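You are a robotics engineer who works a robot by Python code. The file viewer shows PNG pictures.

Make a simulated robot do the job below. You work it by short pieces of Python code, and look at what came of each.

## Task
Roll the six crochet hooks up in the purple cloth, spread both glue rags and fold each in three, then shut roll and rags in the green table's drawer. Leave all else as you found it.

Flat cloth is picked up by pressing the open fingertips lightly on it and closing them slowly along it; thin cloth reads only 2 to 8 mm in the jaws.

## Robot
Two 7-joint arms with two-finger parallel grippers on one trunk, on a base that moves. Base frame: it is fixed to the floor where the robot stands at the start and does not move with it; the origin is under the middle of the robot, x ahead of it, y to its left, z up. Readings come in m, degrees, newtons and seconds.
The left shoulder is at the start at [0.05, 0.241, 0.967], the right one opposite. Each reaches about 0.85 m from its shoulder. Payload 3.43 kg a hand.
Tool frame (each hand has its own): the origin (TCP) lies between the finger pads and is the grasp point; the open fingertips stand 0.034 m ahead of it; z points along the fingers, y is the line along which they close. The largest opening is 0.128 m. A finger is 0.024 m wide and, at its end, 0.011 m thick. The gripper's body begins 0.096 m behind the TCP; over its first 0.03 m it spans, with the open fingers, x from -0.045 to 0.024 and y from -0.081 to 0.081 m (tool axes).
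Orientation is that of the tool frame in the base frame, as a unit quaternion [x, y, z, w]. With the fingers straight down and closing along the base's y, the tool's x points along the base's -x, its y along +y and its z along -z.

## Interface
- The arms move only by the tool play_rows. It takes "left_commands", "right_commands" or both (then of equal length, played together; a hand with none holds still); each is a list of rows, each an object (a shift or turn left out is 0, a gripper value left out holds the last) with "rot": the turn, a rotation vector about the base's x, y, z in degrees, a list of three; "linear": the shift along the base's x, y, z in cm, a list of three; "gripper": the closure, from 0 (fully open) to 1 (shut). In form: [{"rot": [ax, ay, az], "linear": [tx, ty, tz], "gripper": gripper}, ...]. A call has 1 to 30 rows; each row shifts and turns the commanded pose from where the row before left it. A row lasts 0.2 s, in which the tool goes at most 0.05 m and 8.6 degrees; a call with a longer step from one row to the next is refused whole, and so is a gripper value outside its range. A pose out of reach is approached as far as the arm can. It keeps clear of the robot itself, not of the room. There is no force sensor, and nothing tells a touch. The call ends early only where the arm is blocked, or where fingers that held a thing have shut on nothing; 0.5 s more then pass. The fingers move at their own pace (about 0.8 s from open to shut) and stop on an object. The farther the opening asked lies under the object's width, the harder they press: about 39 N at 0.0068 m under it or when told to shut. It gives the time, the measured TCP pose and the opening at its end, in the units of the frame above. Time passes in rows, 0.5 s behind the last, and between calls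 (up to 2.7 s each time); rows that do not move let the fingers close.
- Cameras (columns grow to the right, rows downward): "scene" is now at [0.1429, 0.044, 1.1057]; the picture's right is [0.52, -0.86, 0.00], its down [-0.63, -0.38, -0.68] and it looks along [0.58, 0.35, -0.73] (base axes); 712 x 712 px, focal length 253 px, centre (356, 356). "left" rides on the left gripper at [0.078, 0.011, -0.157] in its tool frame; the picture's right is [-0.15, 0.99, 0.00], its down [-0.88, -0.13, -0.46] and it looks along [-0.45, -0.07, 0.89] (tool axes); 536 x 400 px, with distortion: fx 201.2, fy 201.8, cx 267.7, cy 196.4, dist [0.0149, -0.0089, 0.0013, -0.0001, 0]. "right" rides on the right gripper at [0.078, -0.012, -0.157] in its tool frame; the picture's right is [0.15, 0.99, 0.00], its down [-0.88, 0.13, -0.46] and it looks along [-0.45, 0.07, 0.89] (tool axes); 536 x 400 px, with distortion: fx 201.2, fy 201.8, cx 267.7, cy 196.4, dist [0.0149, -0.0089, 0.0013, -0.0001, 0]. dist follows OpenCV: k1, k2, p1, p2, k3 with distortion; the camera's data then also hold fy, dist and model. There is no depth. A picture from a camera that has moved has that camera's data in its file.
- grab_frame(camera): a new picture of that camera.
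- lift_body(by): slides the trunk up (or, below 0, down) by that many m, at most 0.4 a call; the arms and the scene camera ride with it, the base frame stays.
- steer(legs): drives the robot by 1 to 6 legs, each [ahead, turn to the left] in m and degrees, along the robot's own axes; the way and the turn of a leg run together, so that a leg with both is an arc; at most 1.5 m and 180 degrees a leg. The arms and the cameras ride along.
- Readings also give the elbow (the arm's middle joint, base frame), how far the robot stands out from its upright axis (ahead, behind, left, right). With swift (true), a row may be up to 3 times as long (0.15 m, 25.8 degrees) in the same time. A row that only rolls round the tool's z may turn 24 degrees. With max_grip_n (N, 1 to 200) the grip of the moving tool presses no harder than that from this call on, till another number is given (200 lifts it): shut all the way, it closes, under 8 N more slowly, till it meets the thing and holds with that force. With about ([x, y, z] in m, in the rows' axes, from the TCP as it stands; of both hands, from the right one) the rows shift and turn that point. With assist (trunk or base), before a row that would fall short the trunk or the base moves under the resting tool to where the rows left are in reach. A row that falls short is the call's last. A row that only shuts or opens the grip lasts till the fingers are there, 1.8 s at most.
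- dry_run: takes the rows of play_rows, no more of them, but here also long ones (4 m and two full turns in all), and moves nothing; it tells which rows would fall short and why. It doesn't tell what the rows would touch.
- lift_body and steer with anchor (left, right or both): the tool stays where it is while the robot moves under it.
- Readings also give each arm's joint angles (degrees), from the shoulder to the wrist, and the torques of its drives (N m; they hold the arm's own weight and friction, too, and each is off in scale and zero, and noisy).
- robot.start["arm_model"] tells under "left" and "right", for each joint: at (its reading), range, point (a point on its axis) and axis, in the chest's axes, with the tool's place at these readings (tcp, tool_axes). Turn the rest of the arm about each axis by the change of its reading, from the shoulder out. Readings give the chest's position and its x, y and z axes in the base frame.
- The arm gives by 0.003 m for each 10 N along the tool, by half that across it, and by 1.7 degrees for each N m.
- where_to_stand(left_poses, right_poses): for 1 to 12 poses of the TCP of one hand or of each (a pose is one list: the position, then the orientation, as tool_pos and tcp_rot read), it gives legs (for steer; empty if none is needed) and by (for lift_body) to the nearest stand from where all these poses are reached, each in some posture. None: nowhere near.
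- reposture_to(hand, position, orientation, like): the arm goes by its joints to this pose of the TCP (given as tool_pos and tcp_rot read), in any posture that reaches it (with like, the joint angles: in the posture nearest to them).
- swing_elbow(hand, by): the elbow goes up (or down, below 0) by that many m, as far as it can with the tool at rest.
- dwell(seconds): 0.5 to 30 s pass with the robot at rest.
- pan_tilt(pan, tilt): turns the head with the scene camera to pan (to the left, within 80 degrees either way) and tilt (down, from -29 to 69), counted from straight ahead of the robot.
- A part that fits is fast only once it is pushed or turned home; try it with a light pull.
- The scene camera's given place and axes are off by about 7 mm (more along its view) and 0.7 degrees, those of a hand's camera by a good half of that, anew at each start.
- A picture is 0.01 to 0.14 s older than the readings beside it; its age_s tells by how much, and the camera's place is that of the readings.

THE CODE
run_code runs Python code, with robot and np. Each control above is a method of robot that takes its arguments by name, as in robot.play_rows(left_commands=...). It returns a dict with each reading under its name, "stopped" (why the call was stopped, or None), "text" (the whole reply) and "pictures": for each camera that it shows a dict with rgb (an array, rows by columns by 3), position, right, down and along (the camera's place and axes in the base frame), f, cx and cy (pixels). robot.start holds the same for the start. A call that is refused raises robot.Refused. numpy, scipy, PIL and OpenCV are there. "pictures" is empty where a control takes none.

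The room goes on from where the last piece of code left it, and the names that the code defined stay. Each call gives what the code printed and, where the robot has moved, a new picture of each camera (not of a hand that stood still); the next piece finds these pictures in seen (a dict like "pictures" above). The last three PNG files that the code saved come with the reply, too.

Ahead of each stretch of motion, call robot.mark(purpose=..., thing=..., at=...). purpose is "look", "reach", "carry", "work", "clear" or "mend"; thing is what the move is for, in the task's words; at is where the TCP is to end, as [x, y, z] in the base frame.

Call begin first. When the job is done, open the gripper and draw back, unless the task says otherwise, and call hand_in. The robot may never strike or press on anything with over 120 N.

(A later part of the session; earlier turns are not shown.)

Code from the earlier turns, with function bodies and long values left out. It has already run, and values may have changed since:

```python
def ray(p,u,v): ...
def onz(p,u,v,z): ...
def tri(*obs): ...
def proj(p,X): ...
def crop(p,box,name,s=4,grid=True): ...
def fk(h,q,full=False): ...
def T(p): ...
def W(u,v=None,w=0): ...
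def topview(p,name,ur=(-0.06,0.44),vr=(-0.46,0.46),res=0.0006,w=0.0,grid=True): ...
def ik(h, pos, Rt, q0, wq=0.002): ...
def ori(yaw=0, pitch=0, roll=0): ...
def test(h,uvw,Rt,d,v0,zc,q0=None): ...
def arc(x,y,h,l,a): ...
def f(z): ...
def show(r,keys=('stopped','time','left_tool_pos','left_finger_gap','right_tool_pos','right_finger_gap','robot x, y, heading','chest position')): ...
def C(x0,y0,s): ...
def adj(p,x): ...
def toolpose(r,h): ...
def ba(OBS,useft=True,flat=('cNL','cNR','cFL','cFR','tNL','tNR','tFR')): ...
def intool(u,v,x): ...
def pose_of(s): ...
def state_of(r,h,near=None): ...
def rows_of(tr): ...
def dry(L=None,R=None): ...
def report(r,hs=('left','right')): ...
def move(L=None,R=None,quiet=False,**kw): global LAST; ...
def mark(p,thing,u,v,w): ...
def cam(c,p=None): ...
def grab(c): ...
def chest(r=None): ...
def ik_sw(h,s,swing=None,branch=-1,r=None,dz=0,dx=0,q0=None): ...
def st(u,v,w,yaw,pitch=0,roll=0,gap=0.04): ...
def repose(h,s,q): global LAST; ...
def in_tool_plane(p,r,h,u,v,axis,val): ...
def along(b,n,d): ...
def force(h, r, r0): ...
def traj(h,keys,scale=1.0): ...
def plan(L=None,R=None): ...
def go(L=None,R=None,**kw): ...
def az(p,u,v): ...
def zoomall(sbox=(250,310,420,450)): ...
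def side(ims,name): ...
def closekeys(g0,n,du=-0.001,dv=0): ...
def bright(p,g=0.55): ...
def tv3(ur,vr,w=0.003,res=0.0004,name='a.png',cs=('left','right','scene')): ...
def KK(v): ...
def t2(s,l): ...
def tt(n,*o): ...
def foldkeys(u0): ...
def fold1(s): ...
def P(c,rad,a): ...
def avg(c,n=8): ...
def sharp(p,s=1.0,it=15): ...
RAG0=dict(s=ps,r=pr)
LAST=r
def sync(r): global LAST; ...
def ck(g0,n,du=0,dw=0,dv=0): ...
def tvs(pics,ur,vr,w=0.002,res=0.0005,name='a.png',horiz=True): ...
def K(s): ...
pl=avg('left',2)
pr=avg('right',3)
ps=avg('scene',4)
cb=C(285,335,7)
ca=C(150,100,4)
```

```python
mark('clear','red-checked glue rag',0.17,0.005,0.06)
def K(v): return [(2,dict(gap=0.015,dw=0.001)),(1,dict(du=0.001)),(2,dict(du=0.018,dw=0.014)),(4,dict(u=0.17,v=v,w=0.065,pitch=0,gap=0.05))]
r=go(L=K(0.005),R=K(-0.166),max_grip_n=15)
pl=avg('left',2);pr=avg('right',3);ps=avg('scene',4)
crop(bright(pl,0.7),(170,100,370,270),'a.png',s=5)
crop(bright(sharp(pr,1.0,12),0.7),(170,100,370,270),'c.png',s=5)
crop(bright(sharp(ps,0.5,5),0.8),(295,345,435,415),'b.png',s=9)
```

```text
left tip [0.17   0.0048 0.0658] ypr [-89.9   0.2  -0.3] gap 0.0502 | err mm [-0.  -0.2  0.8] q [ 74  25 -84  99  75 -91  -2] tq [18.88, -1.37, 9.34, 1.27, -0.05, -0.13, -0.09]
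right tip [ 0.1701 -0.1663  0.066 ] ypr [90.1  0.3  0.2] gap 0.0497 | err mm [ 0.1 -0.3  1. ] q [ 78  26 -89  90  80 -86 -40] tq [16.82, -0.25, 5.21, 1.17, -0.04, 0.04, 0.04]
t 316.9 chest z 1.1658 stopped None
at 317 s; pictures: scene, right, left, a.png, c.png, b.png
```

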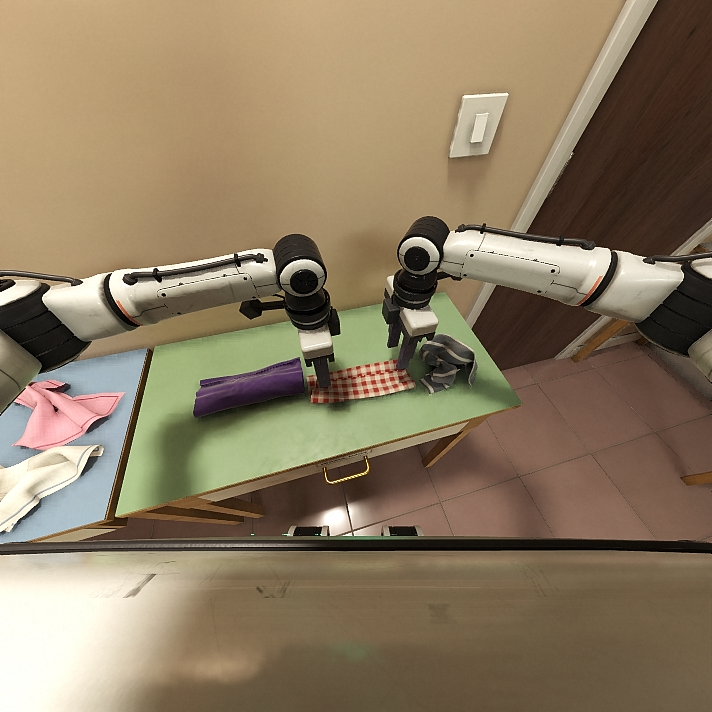

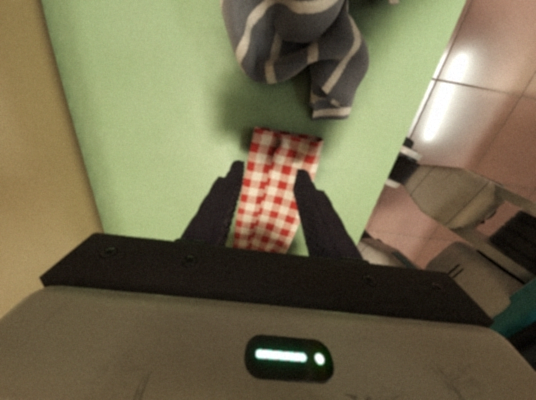

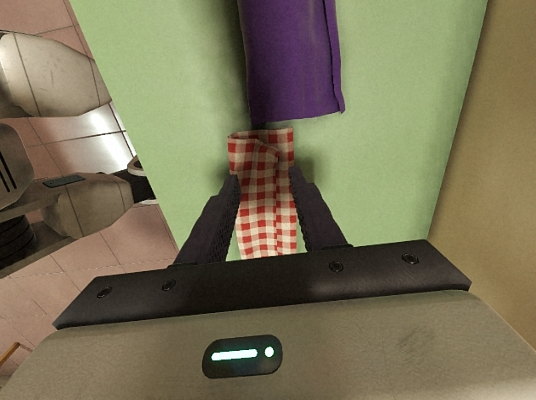

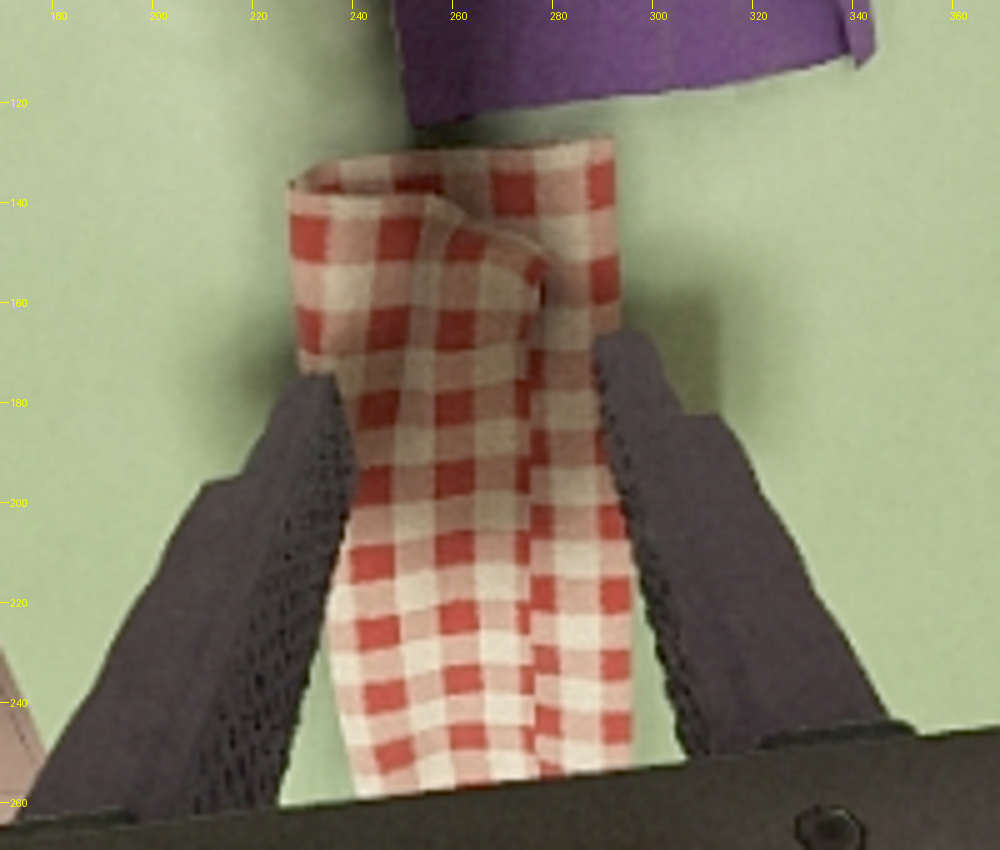

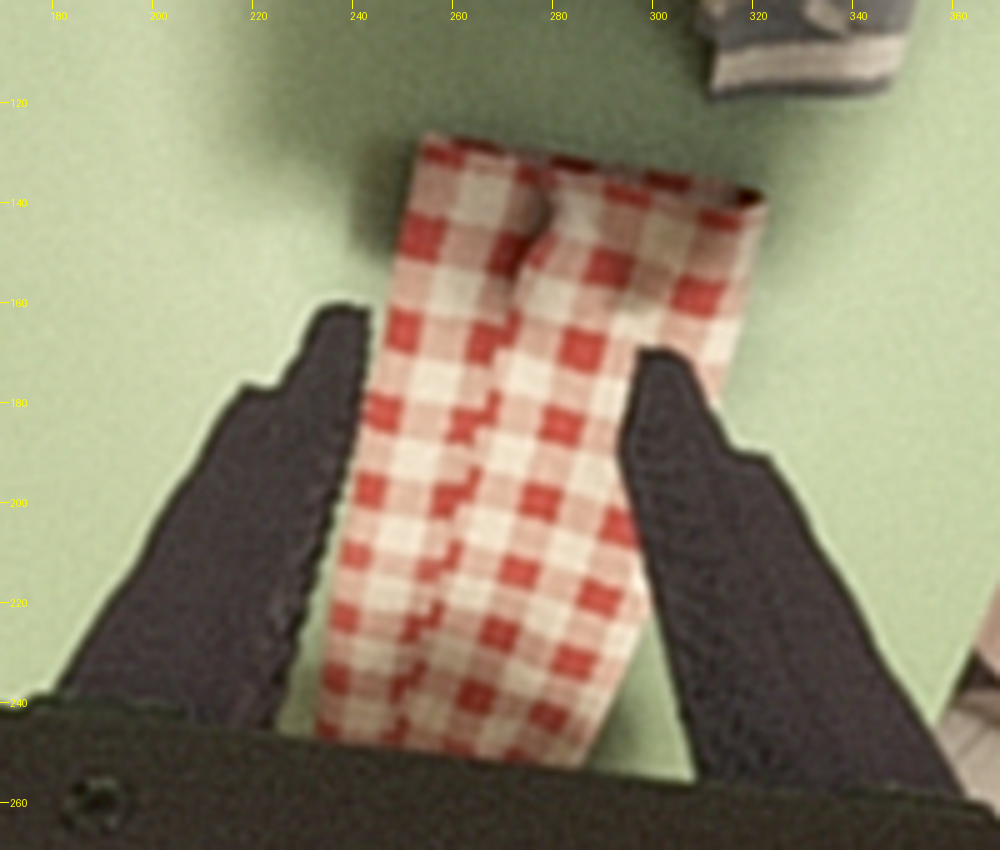

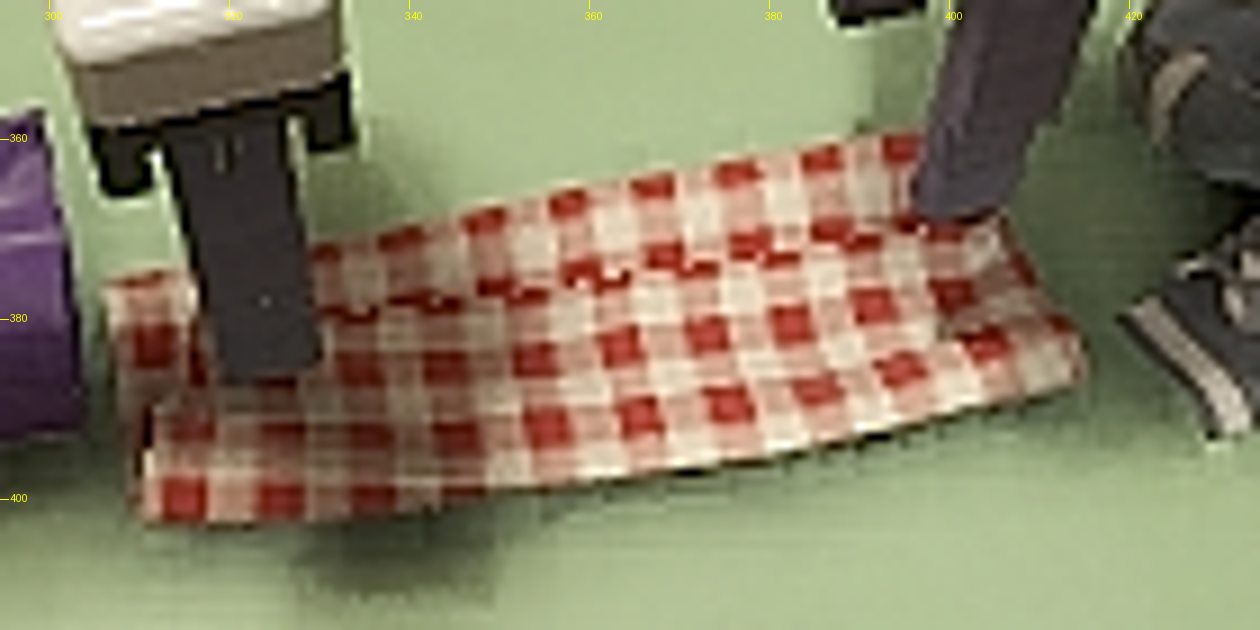

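```python
tvs([bright(pl,0.8),bright(sharp(pr,1.0,12),0.8),bright(sharp(ps,0.5,5),0.8)],(0.09,0.23),(-0.23,0.06),res=0.0003,horiz=False,w=0.006)
ca=C(170,100,5);cb=C(295,345,9)
for n,a,b in [('l r3',(308,238),(183,497)),('l r2',(398,238),(192,428)),('c2 r2',(385,330),(280,435)),('c4 r2',(372,485),(455,435)),('c4 r1',(455,478),(447,367)),('c6 r2',(377,632),(640,415)),('c6 r1',(458,617),(620,345)),('c8 r2',(392,755),(815,390)),('c8 r1',(468,737),(792,323))]: tt(n,(pl,*ca(*a)),(ps,*cb(*b)))
```

```text
l r3 [0.1346 0.0335 0.0193] [0.0001, 0.0001]
l r2 [0.1552 0.0287 0.0145] [0.0005, 0.0005]
c2 r2 [0.1476 0.0069 0.0145] [0.0001, 0.0001]
c4 r2 [ 0.1358 -0.036   0.0142] [0.0005, 0.0005]
c4 r1 [ 0.1579 -0.0393  0.0099] [0.0003, 0.0003]
c6 r2 [ 0.1281 -0.083   0.0156] [0.0007, 0.0007]
c6 r1 [ 0.1516 -0.0848  0.0107] [0.0006, 0.0006]
c8 r2 [ 0.1234 -0.1292  0.0155] [0.0004, 0.0004]
c8 r1 [ 0.1472 -0.1316  0.0089] [0.0004, 0.0004]
at 317 s; pictures: a.png
```

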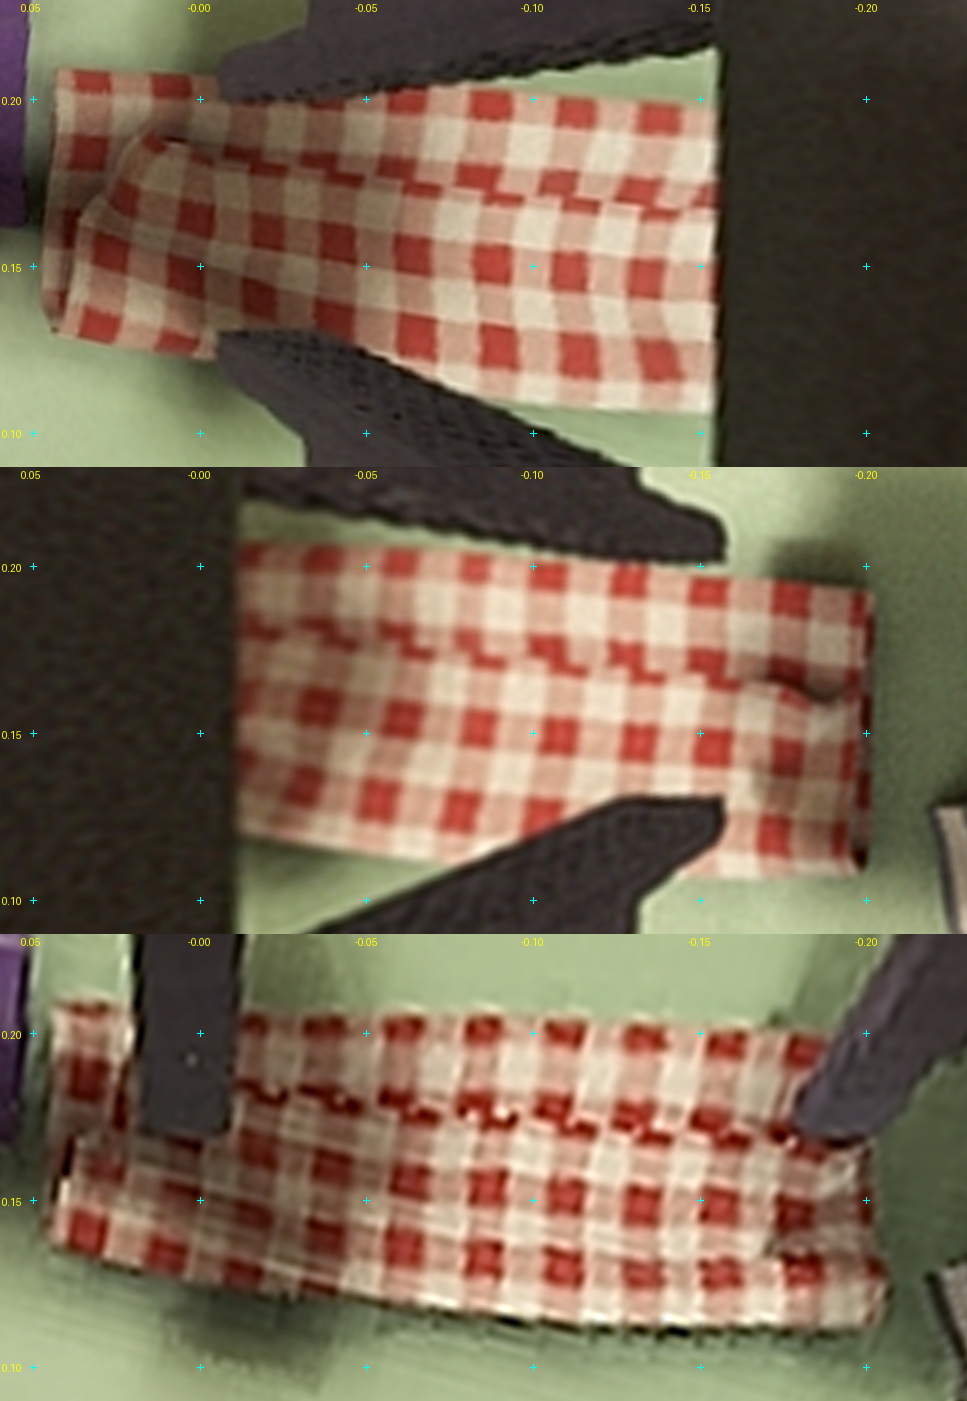

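```python
mark('work','red-checked glue rag',0.182,-0.005,0.004)
r0=LAST
KL=[(4,dict(u=0.158,v=-0.005,w=0.022,gap=0.012)),(3,dict(u=0.162,w=0.0040)),(5,dict(u=0.182))]
KR=[(4,dict(u=0.141,v=-0.155,w=0.022,gap=0.012)),(3,dict(u=0.145,w=0.0040)),(5,dict(u=0.168))]
r=go(L=KL,R=KR,max_grip_n=200)
print(force('left',r,r0),force('right',r,r0))
pl=avg('left',2);pr=avg('right',3);ps=avg('scene',4)
crop(bright(pl,0.7),(170,100,370,270),'a.png',s=4)
crop(bright(sharp(pr,1.0,12),0.7),(170,100,370,270),'c.png',s=4)
topview(bright(sharp(ps,0.5,5),0.8),'b.png',ur=(0.09,0.23),vr=(-0.23,0.06),res=0.0003,w=0.006)
```

```text
left tip [ 0.1817 -0.0053  0.0044] ypr [-89.9   0.1  -0.1] gap 0.0117 | err mm [-0.3 -0.3  0.4] q [ 69  22 -88  90  71 -84  -6] tq [19.4, -1.3, 8.38, 2.32, -0.24, -0.1, -0.03]
right tip [ 0.168  -0.1557  0.0042] ypr [90.1  0.1 -0.2] gap 0.0120 | err mm [-0.  -0.7  0.2] q [ 74  22 -93  86  75 -80 -40] tq [17.57, 0.39, 4.87, 1.87, -0.19, 0.15, 0.14]
t 319.7 chest z 1.1653 stopped None
[ 1.2 -1.2 -1.5] [ 1.1  0.9 -2. ]
at 320 s; pictures: scene, right, left, a.png, c.png, b.png
```

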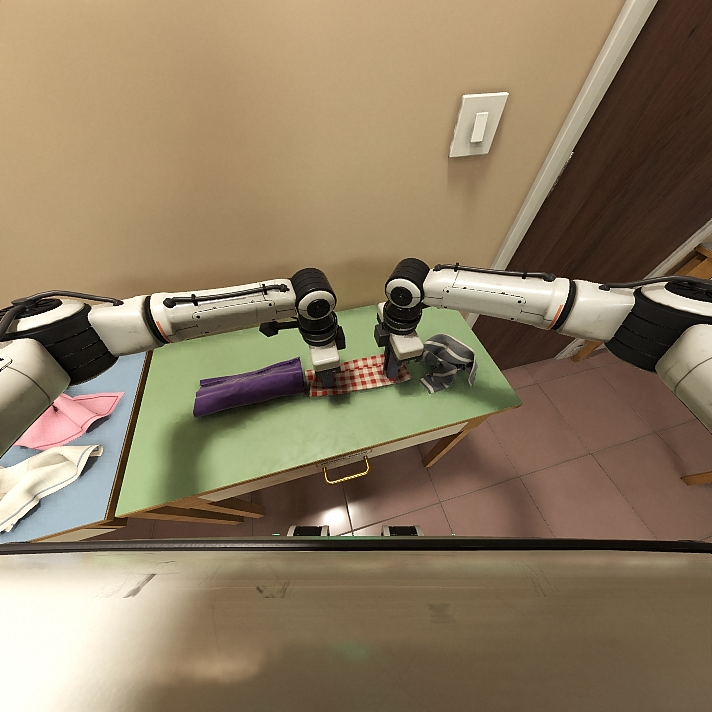

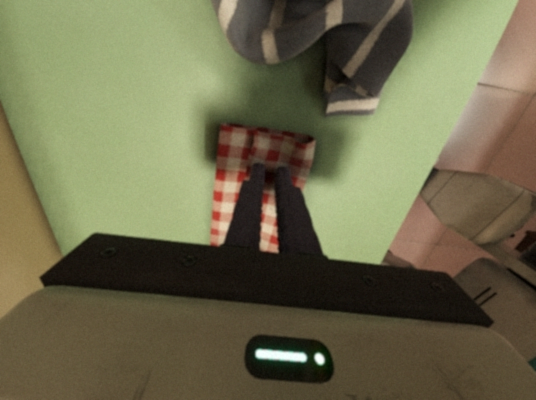

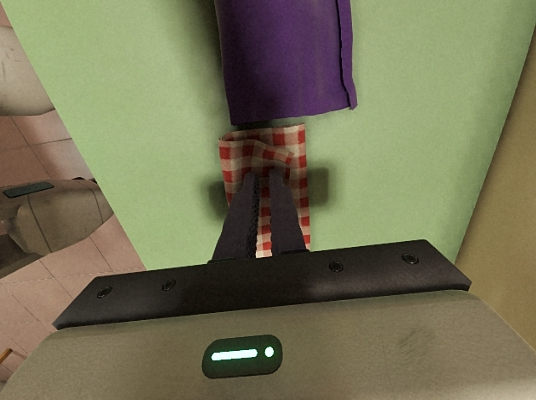

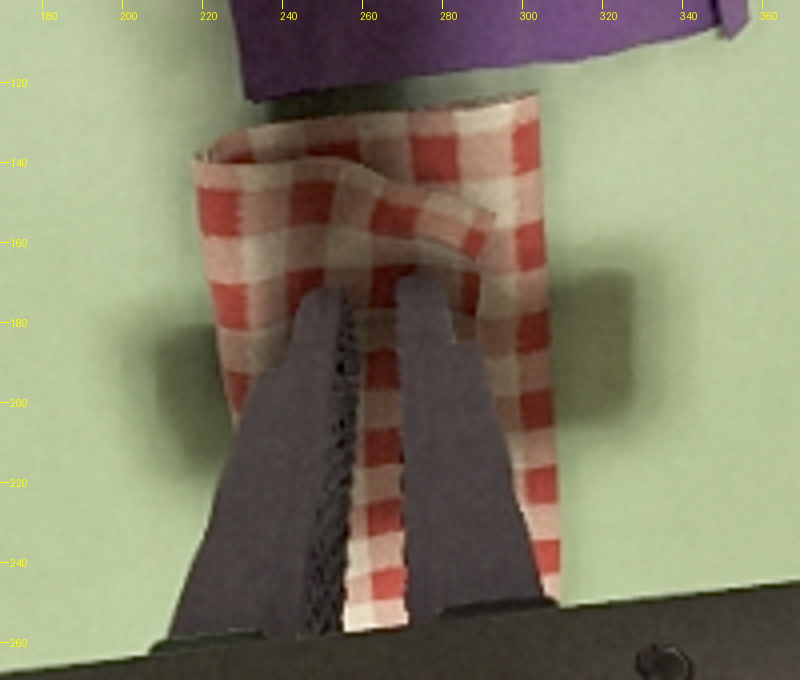

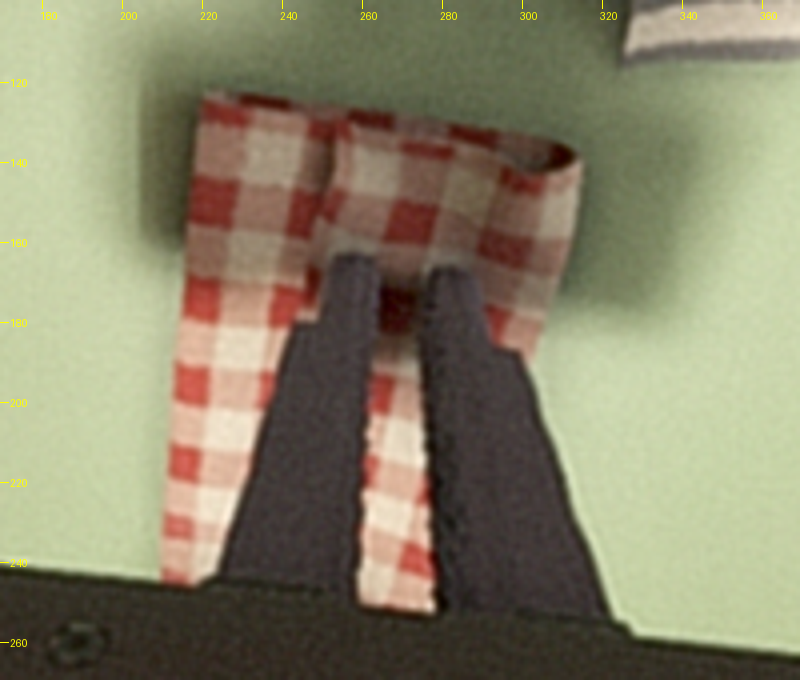

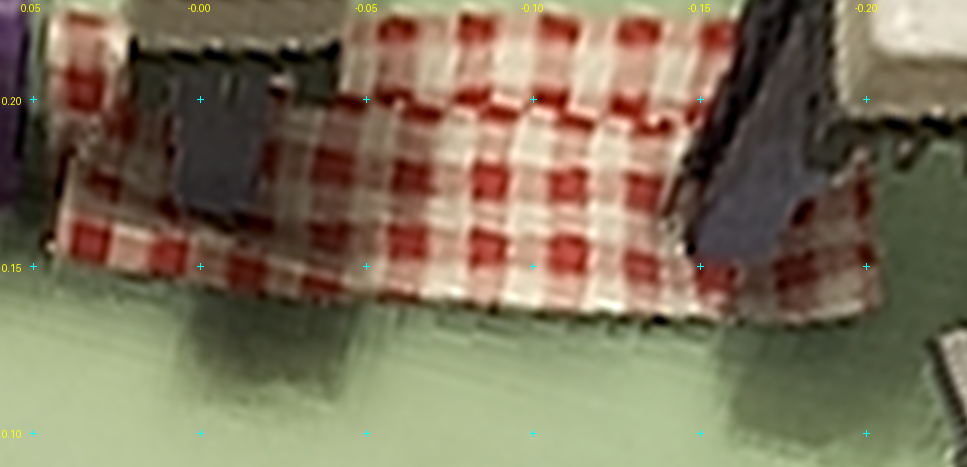

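```python
mark('carry','red-checked glue rag',0.092,0.265,0.003)
KL=[(1,dict(w=0.003)),(5,dict(u=0.105,v=0.008)),(3,dict(u=0.092,v=0.06)),(10,dict(v=0.265)),(1,dict()),(3,dict(w=0.05))]
KR=[(1,dict(w=0.003)),(5,dict(u=0.091,v=-0.142)),(2,dict(u=0.080,v=-0.11)),(2,dict(w=0.04,v=-0.10)),(9,dict(u=0.13,v=-0.235,w=0.11,roll=-8,gap=0.05))]
KL=[(1,dict(w=0.003)),(5,dict(u=0.105,v=0.008)),(2,dict(u=0.094,v=0.04)),(2,dict(u=0.092,v=0.072)),(9,dict(v=0.265)),(1,dict()),(3,dict(w=0.05))]
KR=[(1,dict(w=0.003)),(5,dict(u=0.091,v=-0.142)),(2,dict(u=0.080,v=-0.11,w=0.008)),(2,dict(w=0.05,v=-0.105)),(9,dict(u=0.13,v=-0.245,w=0.11,roll=-8,gap=0.06))]
r=go(L=KL,R=KR,max_grip_n=200)
pl=avg('left',2);pr=avg('right',5);ps=avg('scene',5)
crop(bright(pl,0.7),(150,60,400,270),'a.png',s=4)
crop(bright(sharp(pr,1.0,15),0.6),(170,50,380,240),'c.png',s=5)
topview(bright(sharp(ps,0.5,5),0.8),'b.png',ur=(0.0,0.32),vr=(-0.43,0.36),res=0.0006,w=0.006)
```

```text
left tip [0.092  0.2653 0.0507] ypr [-89.9   0.1  -0.1] gap 0.0117 | err mm [-0.   0.3  0.7] q [ 66  79 -88 135  72 -79 -17] tq [8.59, 1.78, 6.85, 1.27, -0.09, -0.15, -0.08]
right tip [ 0.1301 -0.2459  0.1099] ypr [90.   0.1 -8.1] gap 0.0601 | err mm [ 0.1 -0.9 -0.1] q [ 84  36 -90 102  80 -94 -40] tq [16.3, -0.07, 5.1, 0.87, -0.18, -0.01, 0.1]
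t 324.7 chest z 1.166 stopped None
at 325 s; pictures: scene, right, left, a.png, c.png, b.png
```

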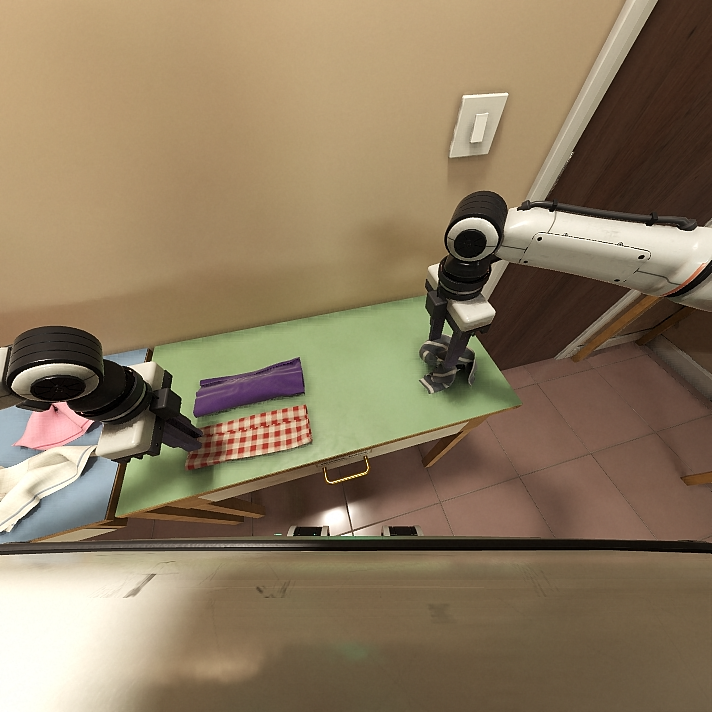

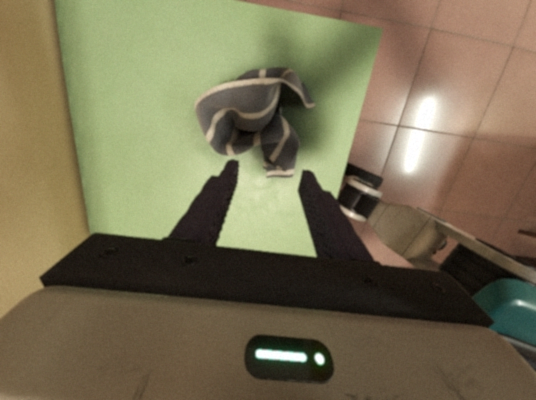

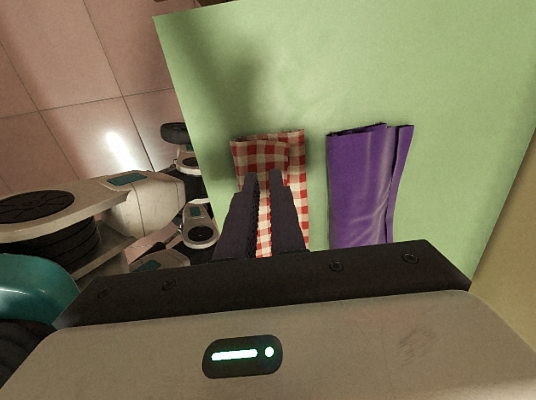

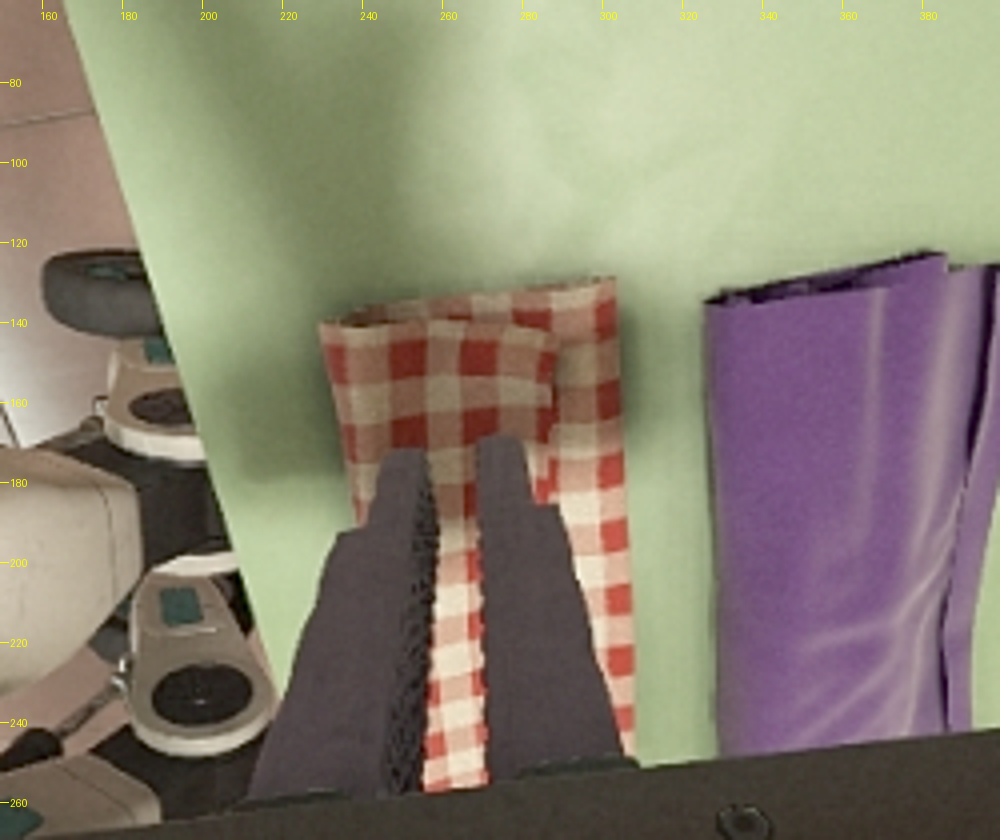

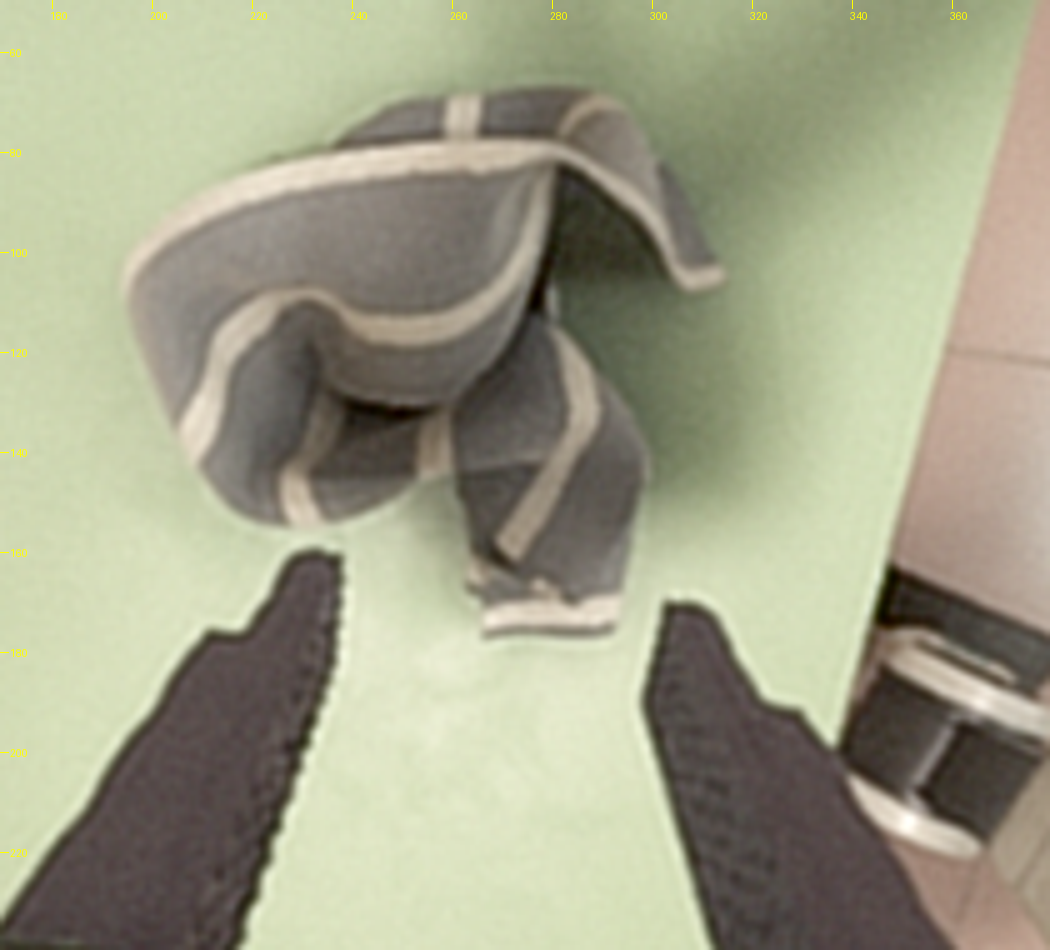

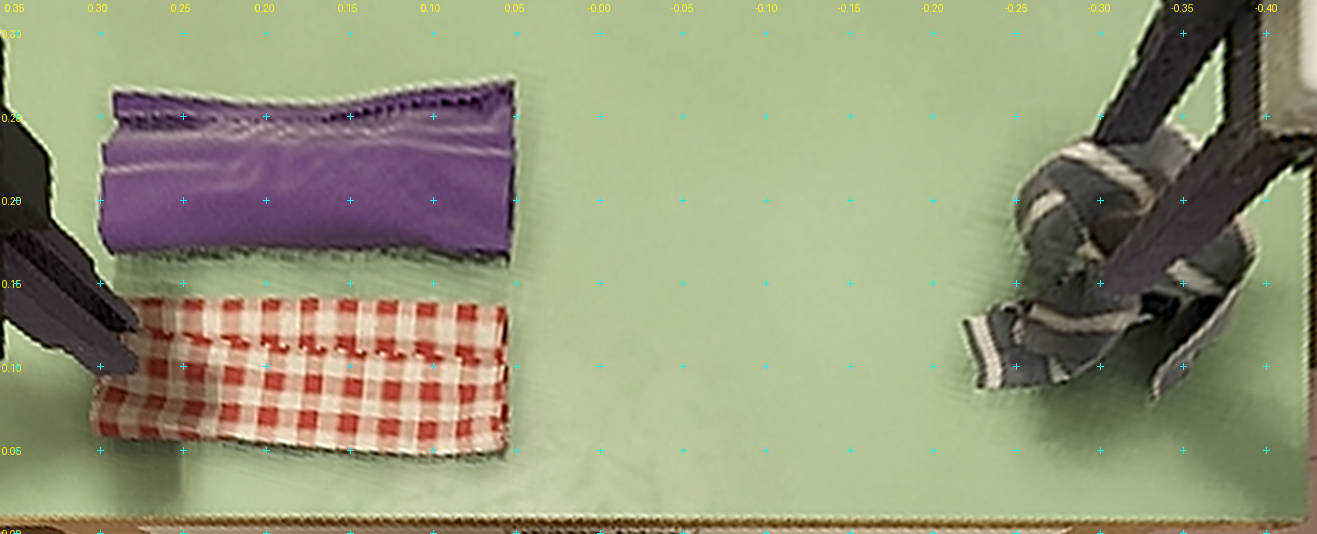

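```python
crop(bright(sharp(pr,1.0,15),0.55),(265,55,325,120),'a.png',s=14)
crop(bright(sharp(RAG0['s'],0.5,5),0.6),(505,370,555,420),'b.png',s=18)
crop(bright(sharp(ps,0.5,5),0.6),(440,345,490,400),'c.png',s=16)
```

```text
at 325 s; pictures: a.png, b.png, c.png
```

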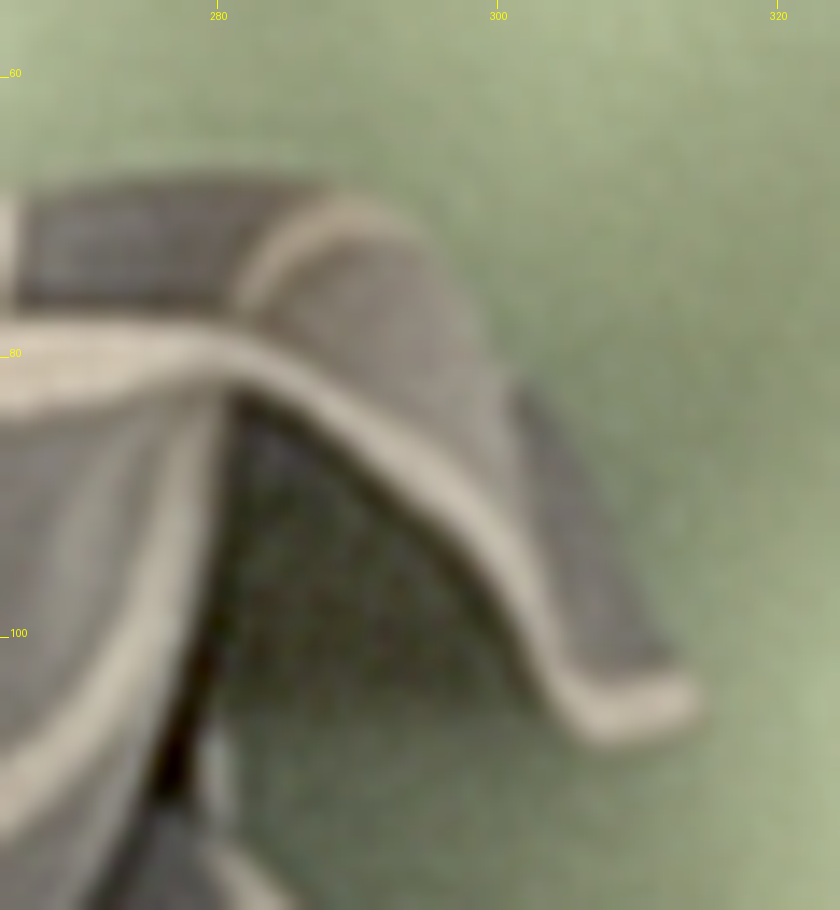

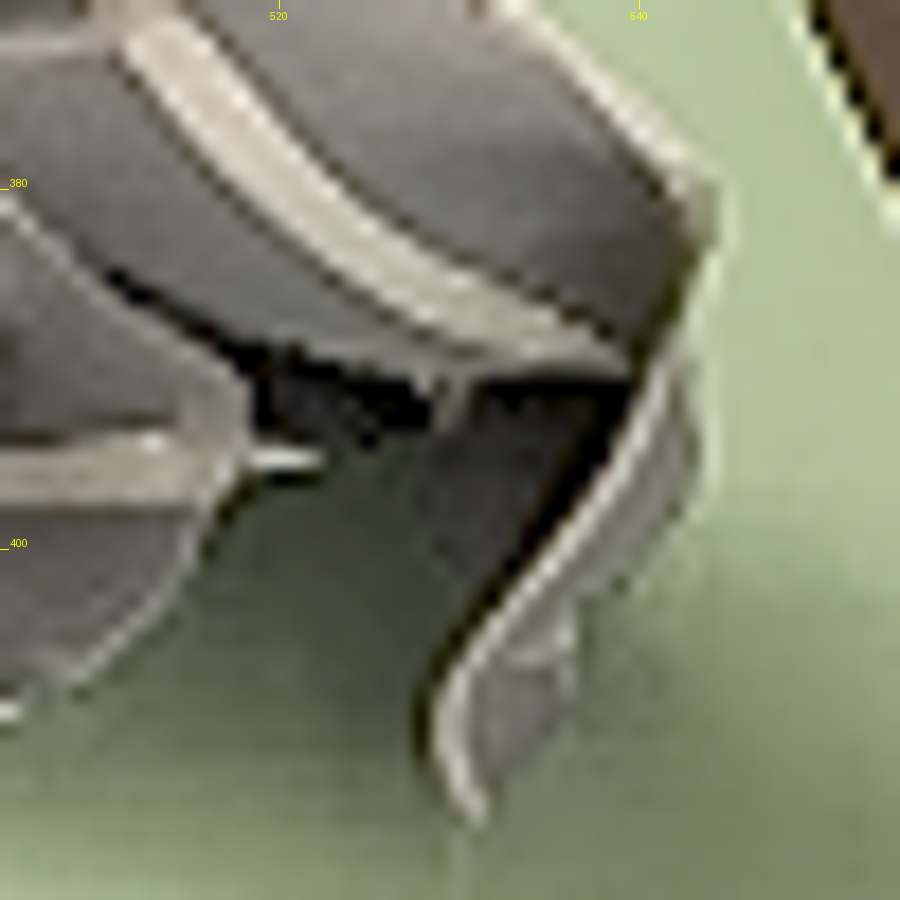

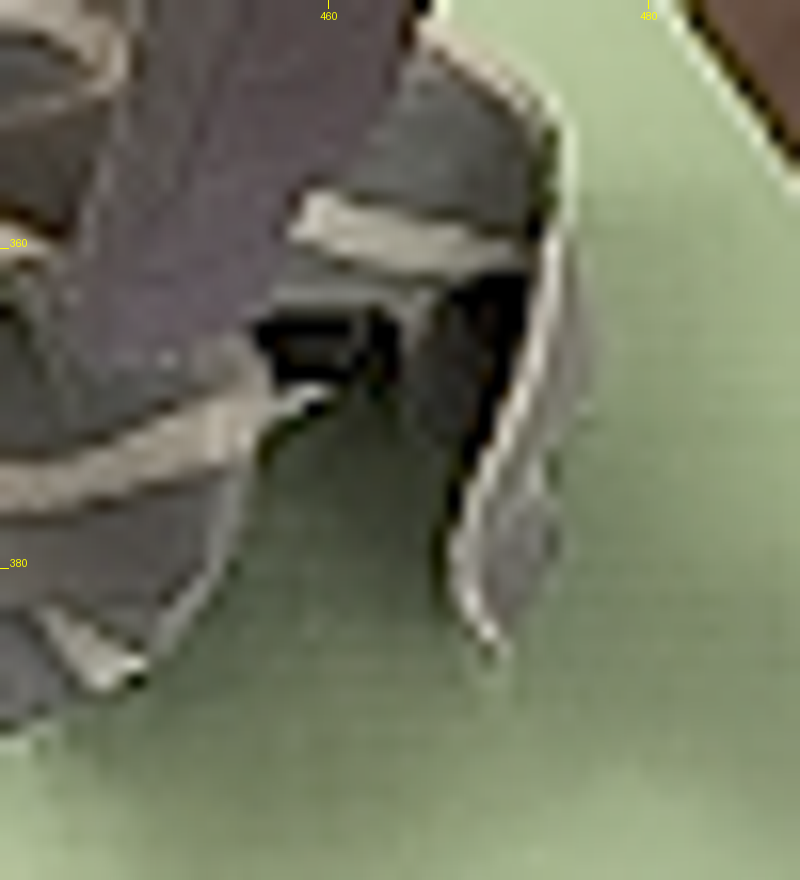

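```python
ca=C(265,55,14);cb=C(505,370,18);cc=C(440,345,16);s0=RAG0['s']
tt('tip',(pr,*ca(705,695)),(s0,*cb(482,825)),(ps,*cc(508,660)))
tt('bend',(pr,*ca(590,725)),(s0,*cb(450,735)),(ps,*cc(460,565)))
tt('low edge',(pr,*ca(515,380)),(s0,*cb(577,690)),(ps,*cc(562,545)))
# edge points by epipolar search along the striped edge
es=[cb(*x) for x in [(450,735),(480,650),(540,580),(600,500),(660,380),(705,260),(700,200)]]
es=np.array(es);tline=np.linspace(0,len(es)-1,200);ep=np.stack([np.interp(tline,range(len(es)),es[:,i]) for i in (0,1)],1)
for x in [(545,620),(500,530),(420,465),(320,400),(220,350)]:
    best=min((tri((pr,*ca(*x)),(s0,*e)) for e in ep),key=lambda z:z[1][0]);print(x,T(best[0]).round(4),best[1])
```

```text
tip [ 0.0768 -0.3282  0.0144] [0.0009, 0.0006, 0.0004]
bend [ 0.088  -0.324   0.0215] [0.0016, 0.0026, 0.0018]
low edge [ 0.0981 -0.3539  0.004 ] [0.0014, 0.0015, 0.0019]
(545, 620) [ 0.0951 -0.3308  0.0223] [0.0, 0.0]
(500, 530) [ 0.0985 -0.3398  0.0065] [0.0, 0.0]
(420, 465) [ 0.1144 -0.3333  0.0719] [0.0, 0.0]
(320, 400) [ 0.123  -0.3351  0.0791] [0.0, 0.0]
(220, 350) [ 0.1298 -0.3386  0.0757] [0.001, 0.001]
at 325 s; pictures: none, as the robot has not moved
```

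```python
mark('reach','grey striped glue rag',0.086,-0.332,0.003)
KR=[(12,dict(u=0.078,v=-0.329,w=0.095,yaw=-15,roll=0,gap=0.034)),(4,dict(u=0.083,v=-0.331,w=0.035,yaw=-22))]
KL=[(4,dict(w=0.11,v=0.23)),(12,dict(u=0.16,v=0.07,w=0.13,gap=0.04))]
r=go(L=KL,R=KR,max_grip_n=200)
pr=avg('right',4)
crop(bright(sharp(pr,1.0,15),0.55),(190,110,350,260),'c.png',s=6)
```

```text
left tip [0.1608 0.0696 0.1304] ypr [-89.9   0.1  -0.1] gap 0.0398 | err mm [ 0.8 -0.4  0.4] q [ 81  37 -83 112  84 -94  -1] tq [17.13, -0.7, 8.53, -0.05, -0.2, 0.04, -0.1]
right tip [ 0.083  -0.3318  0.0349] ypr [-22.   -0.1   0. ] gap 0.0359 | err mm [ 0.  -0.8 -0.1] q [ 70  56 -85 104  76 -82  56] tq [13.44, 2.29, 4.98, 1.53, -0.13, 0.15, 0.07]
t 329.5 chest z 1.167 stopped None
at 329 s; pictures: scene, right, left, c.png
```

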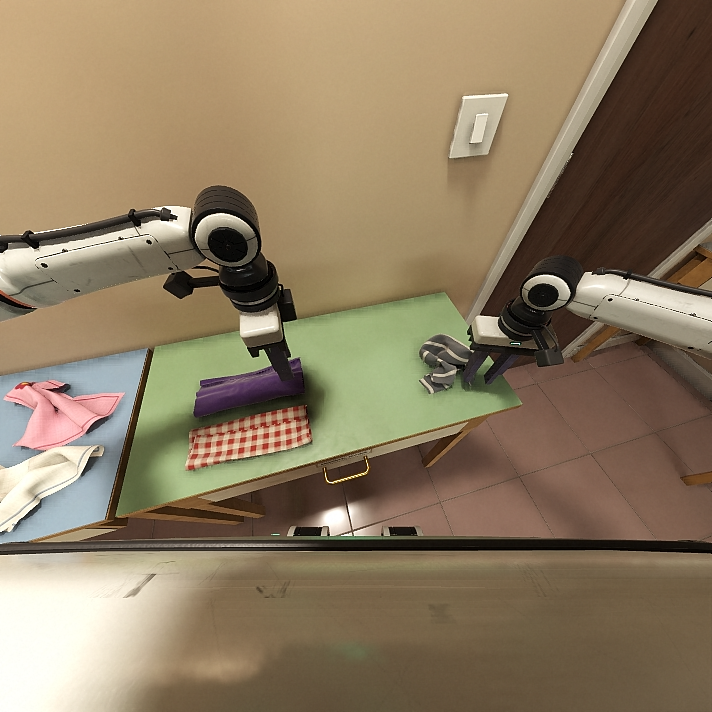

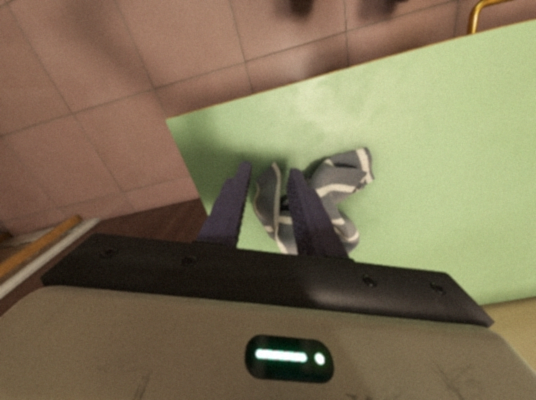

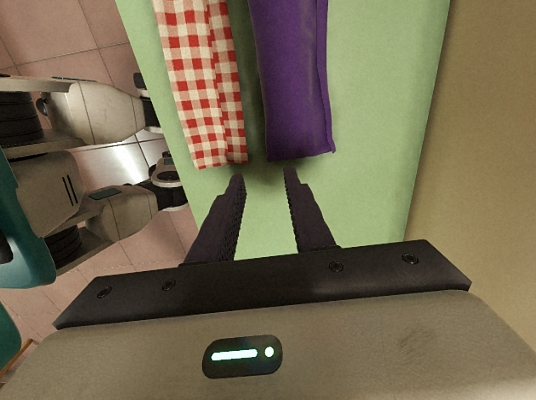

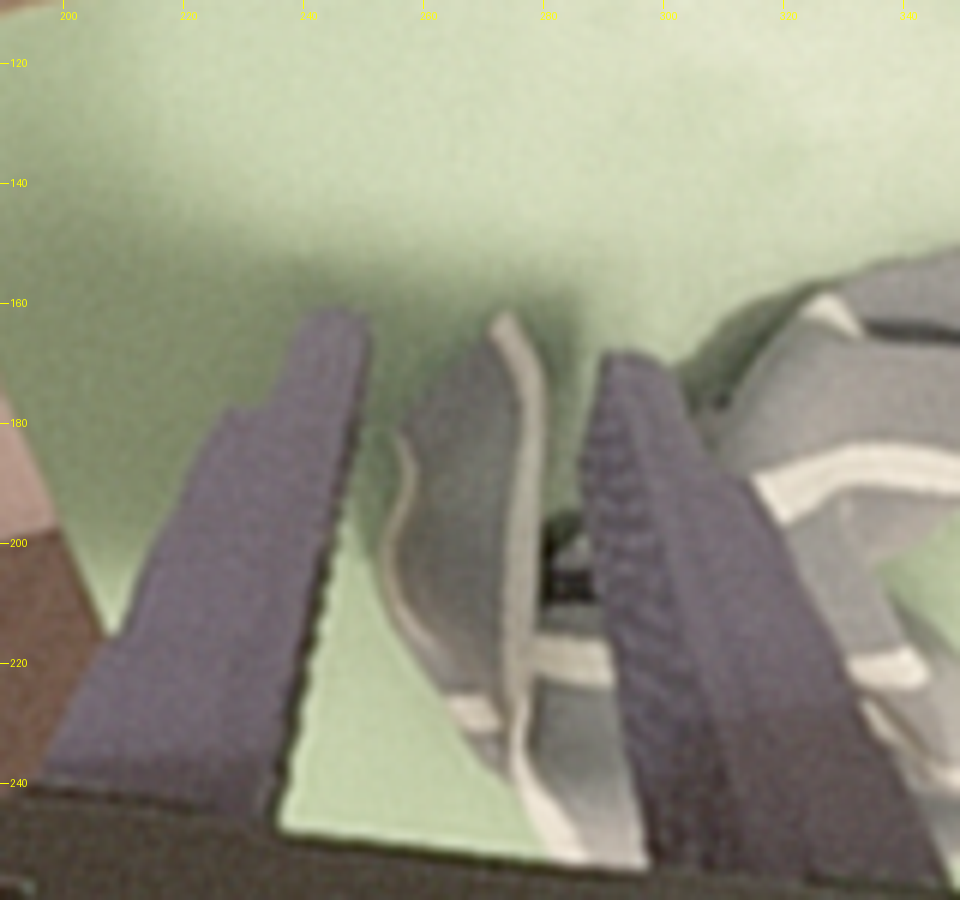

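```python
r=go(R=[(3,dict(u=0.087,v=-0.3318,w=0.004)),(1,dict(gap=0.0))],max_grip_n=15)
pr=avg('right',3)
crop(bright(sharp(pr,1.0,15),0.55),(190,110,350,260),'c.png',s=5)
```

```text
right tip [ 0.0873 -0.333   0.004 ] ypr [-21.9  -0.1   0. ] gap 0.0021 | err mm [ 0.3 -1.2  0. ] q [ 68  54 -88 101  75 -78  55] tq [14.11, 3.01, 4.9, 1.75, -0.08, 0.08, 0.11]
t 332.9 chest z 1.1654 stopped None
at 333 s; pictures: scene, right, c.png
```

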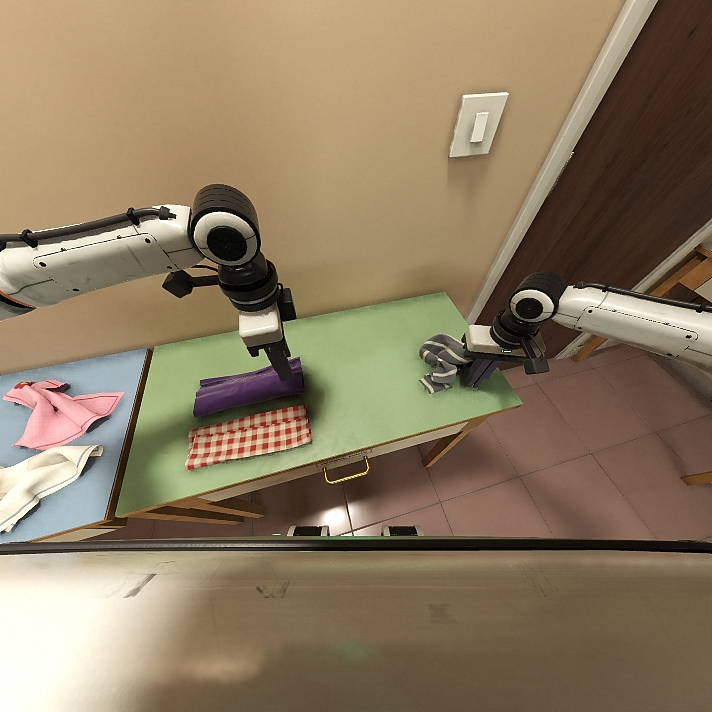

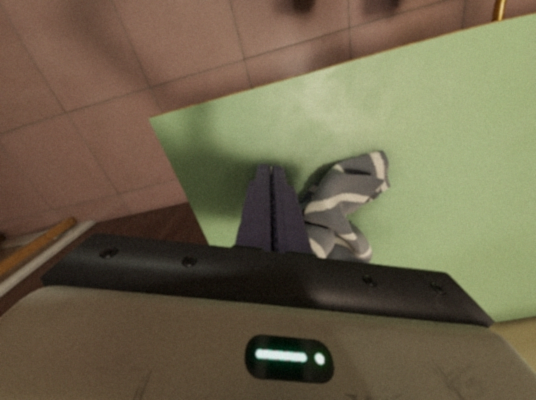

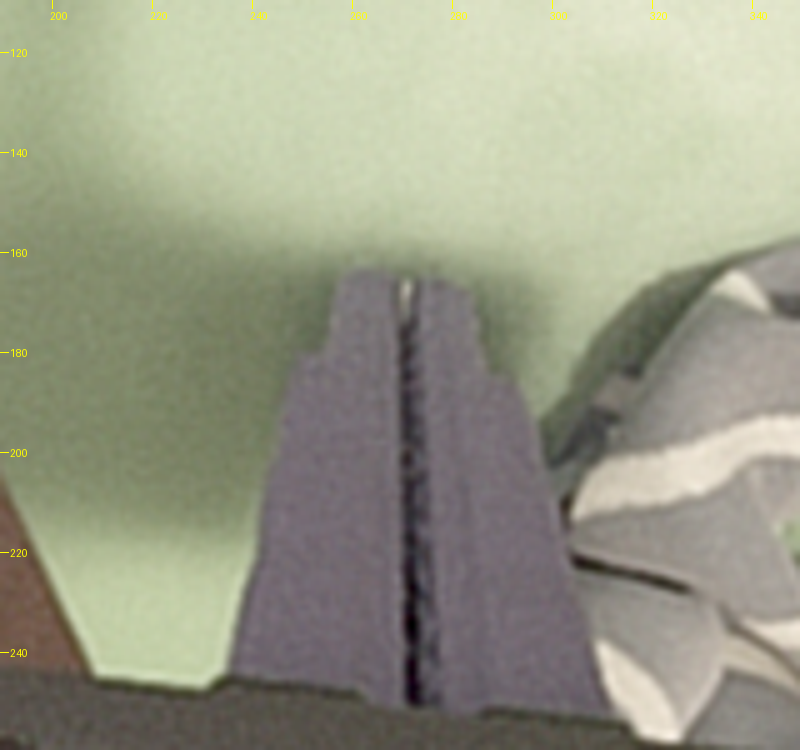

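```python
mark('work','grey striped glue rag',0.22,-0.16,0.37)
KR=[(3,dict(w=0.07,u=0.095)),(6,dict(u=0.16,v=-0.27,w=0.25,yaw=25,pitch=12,roll=12)),(8,dict(u=0.22,v=-0.16,w=0.37,yaw=70,pitch=20,roll=32))]
KL=[(9,dict()),(8,dict(u=0.17,v=0.04,w=0.15,roll=-35))]
r=go(L=KL,R=KR,max_grip_n=15)
robot.dwell(seconds=1.0) if False else None
pl=avg('left',1);pr=avg('right',1);ps=avg('scene',1)
crop(bright(ps,0.6),(330,170,480,380),'c.png',s=5)
crop(bright(pl,0.6),(130,60,400,270),'a.png',s=4)
```

```text
left tip [0.1706 0.0401 0.1503] ypr [-89.9   0.2 -34.7] gap 0.0398 | err mm [0.6 0.1 0.3] q [ 68  60 -73 120  90 -60 -19] tq [14.43, 0.57, 8.82, 1.17, 0.0, 0.67, -0.06]
right tip [ 0.22   -0.1613  0.3699] ypr [69.8 20.1 31.7] gap 0.0021 | err mm [ 0.  -1.3 -0.1] q [ 92  39 -61  91 103 -84 -24] tq [16.78, -0.25, 5.13, 0.32, 0.05, 0.6, 0.11]
t 338.0 chest z 1.1663 stopped None
at 339 s; pictures: scene, right, left, c.png, a.png
```

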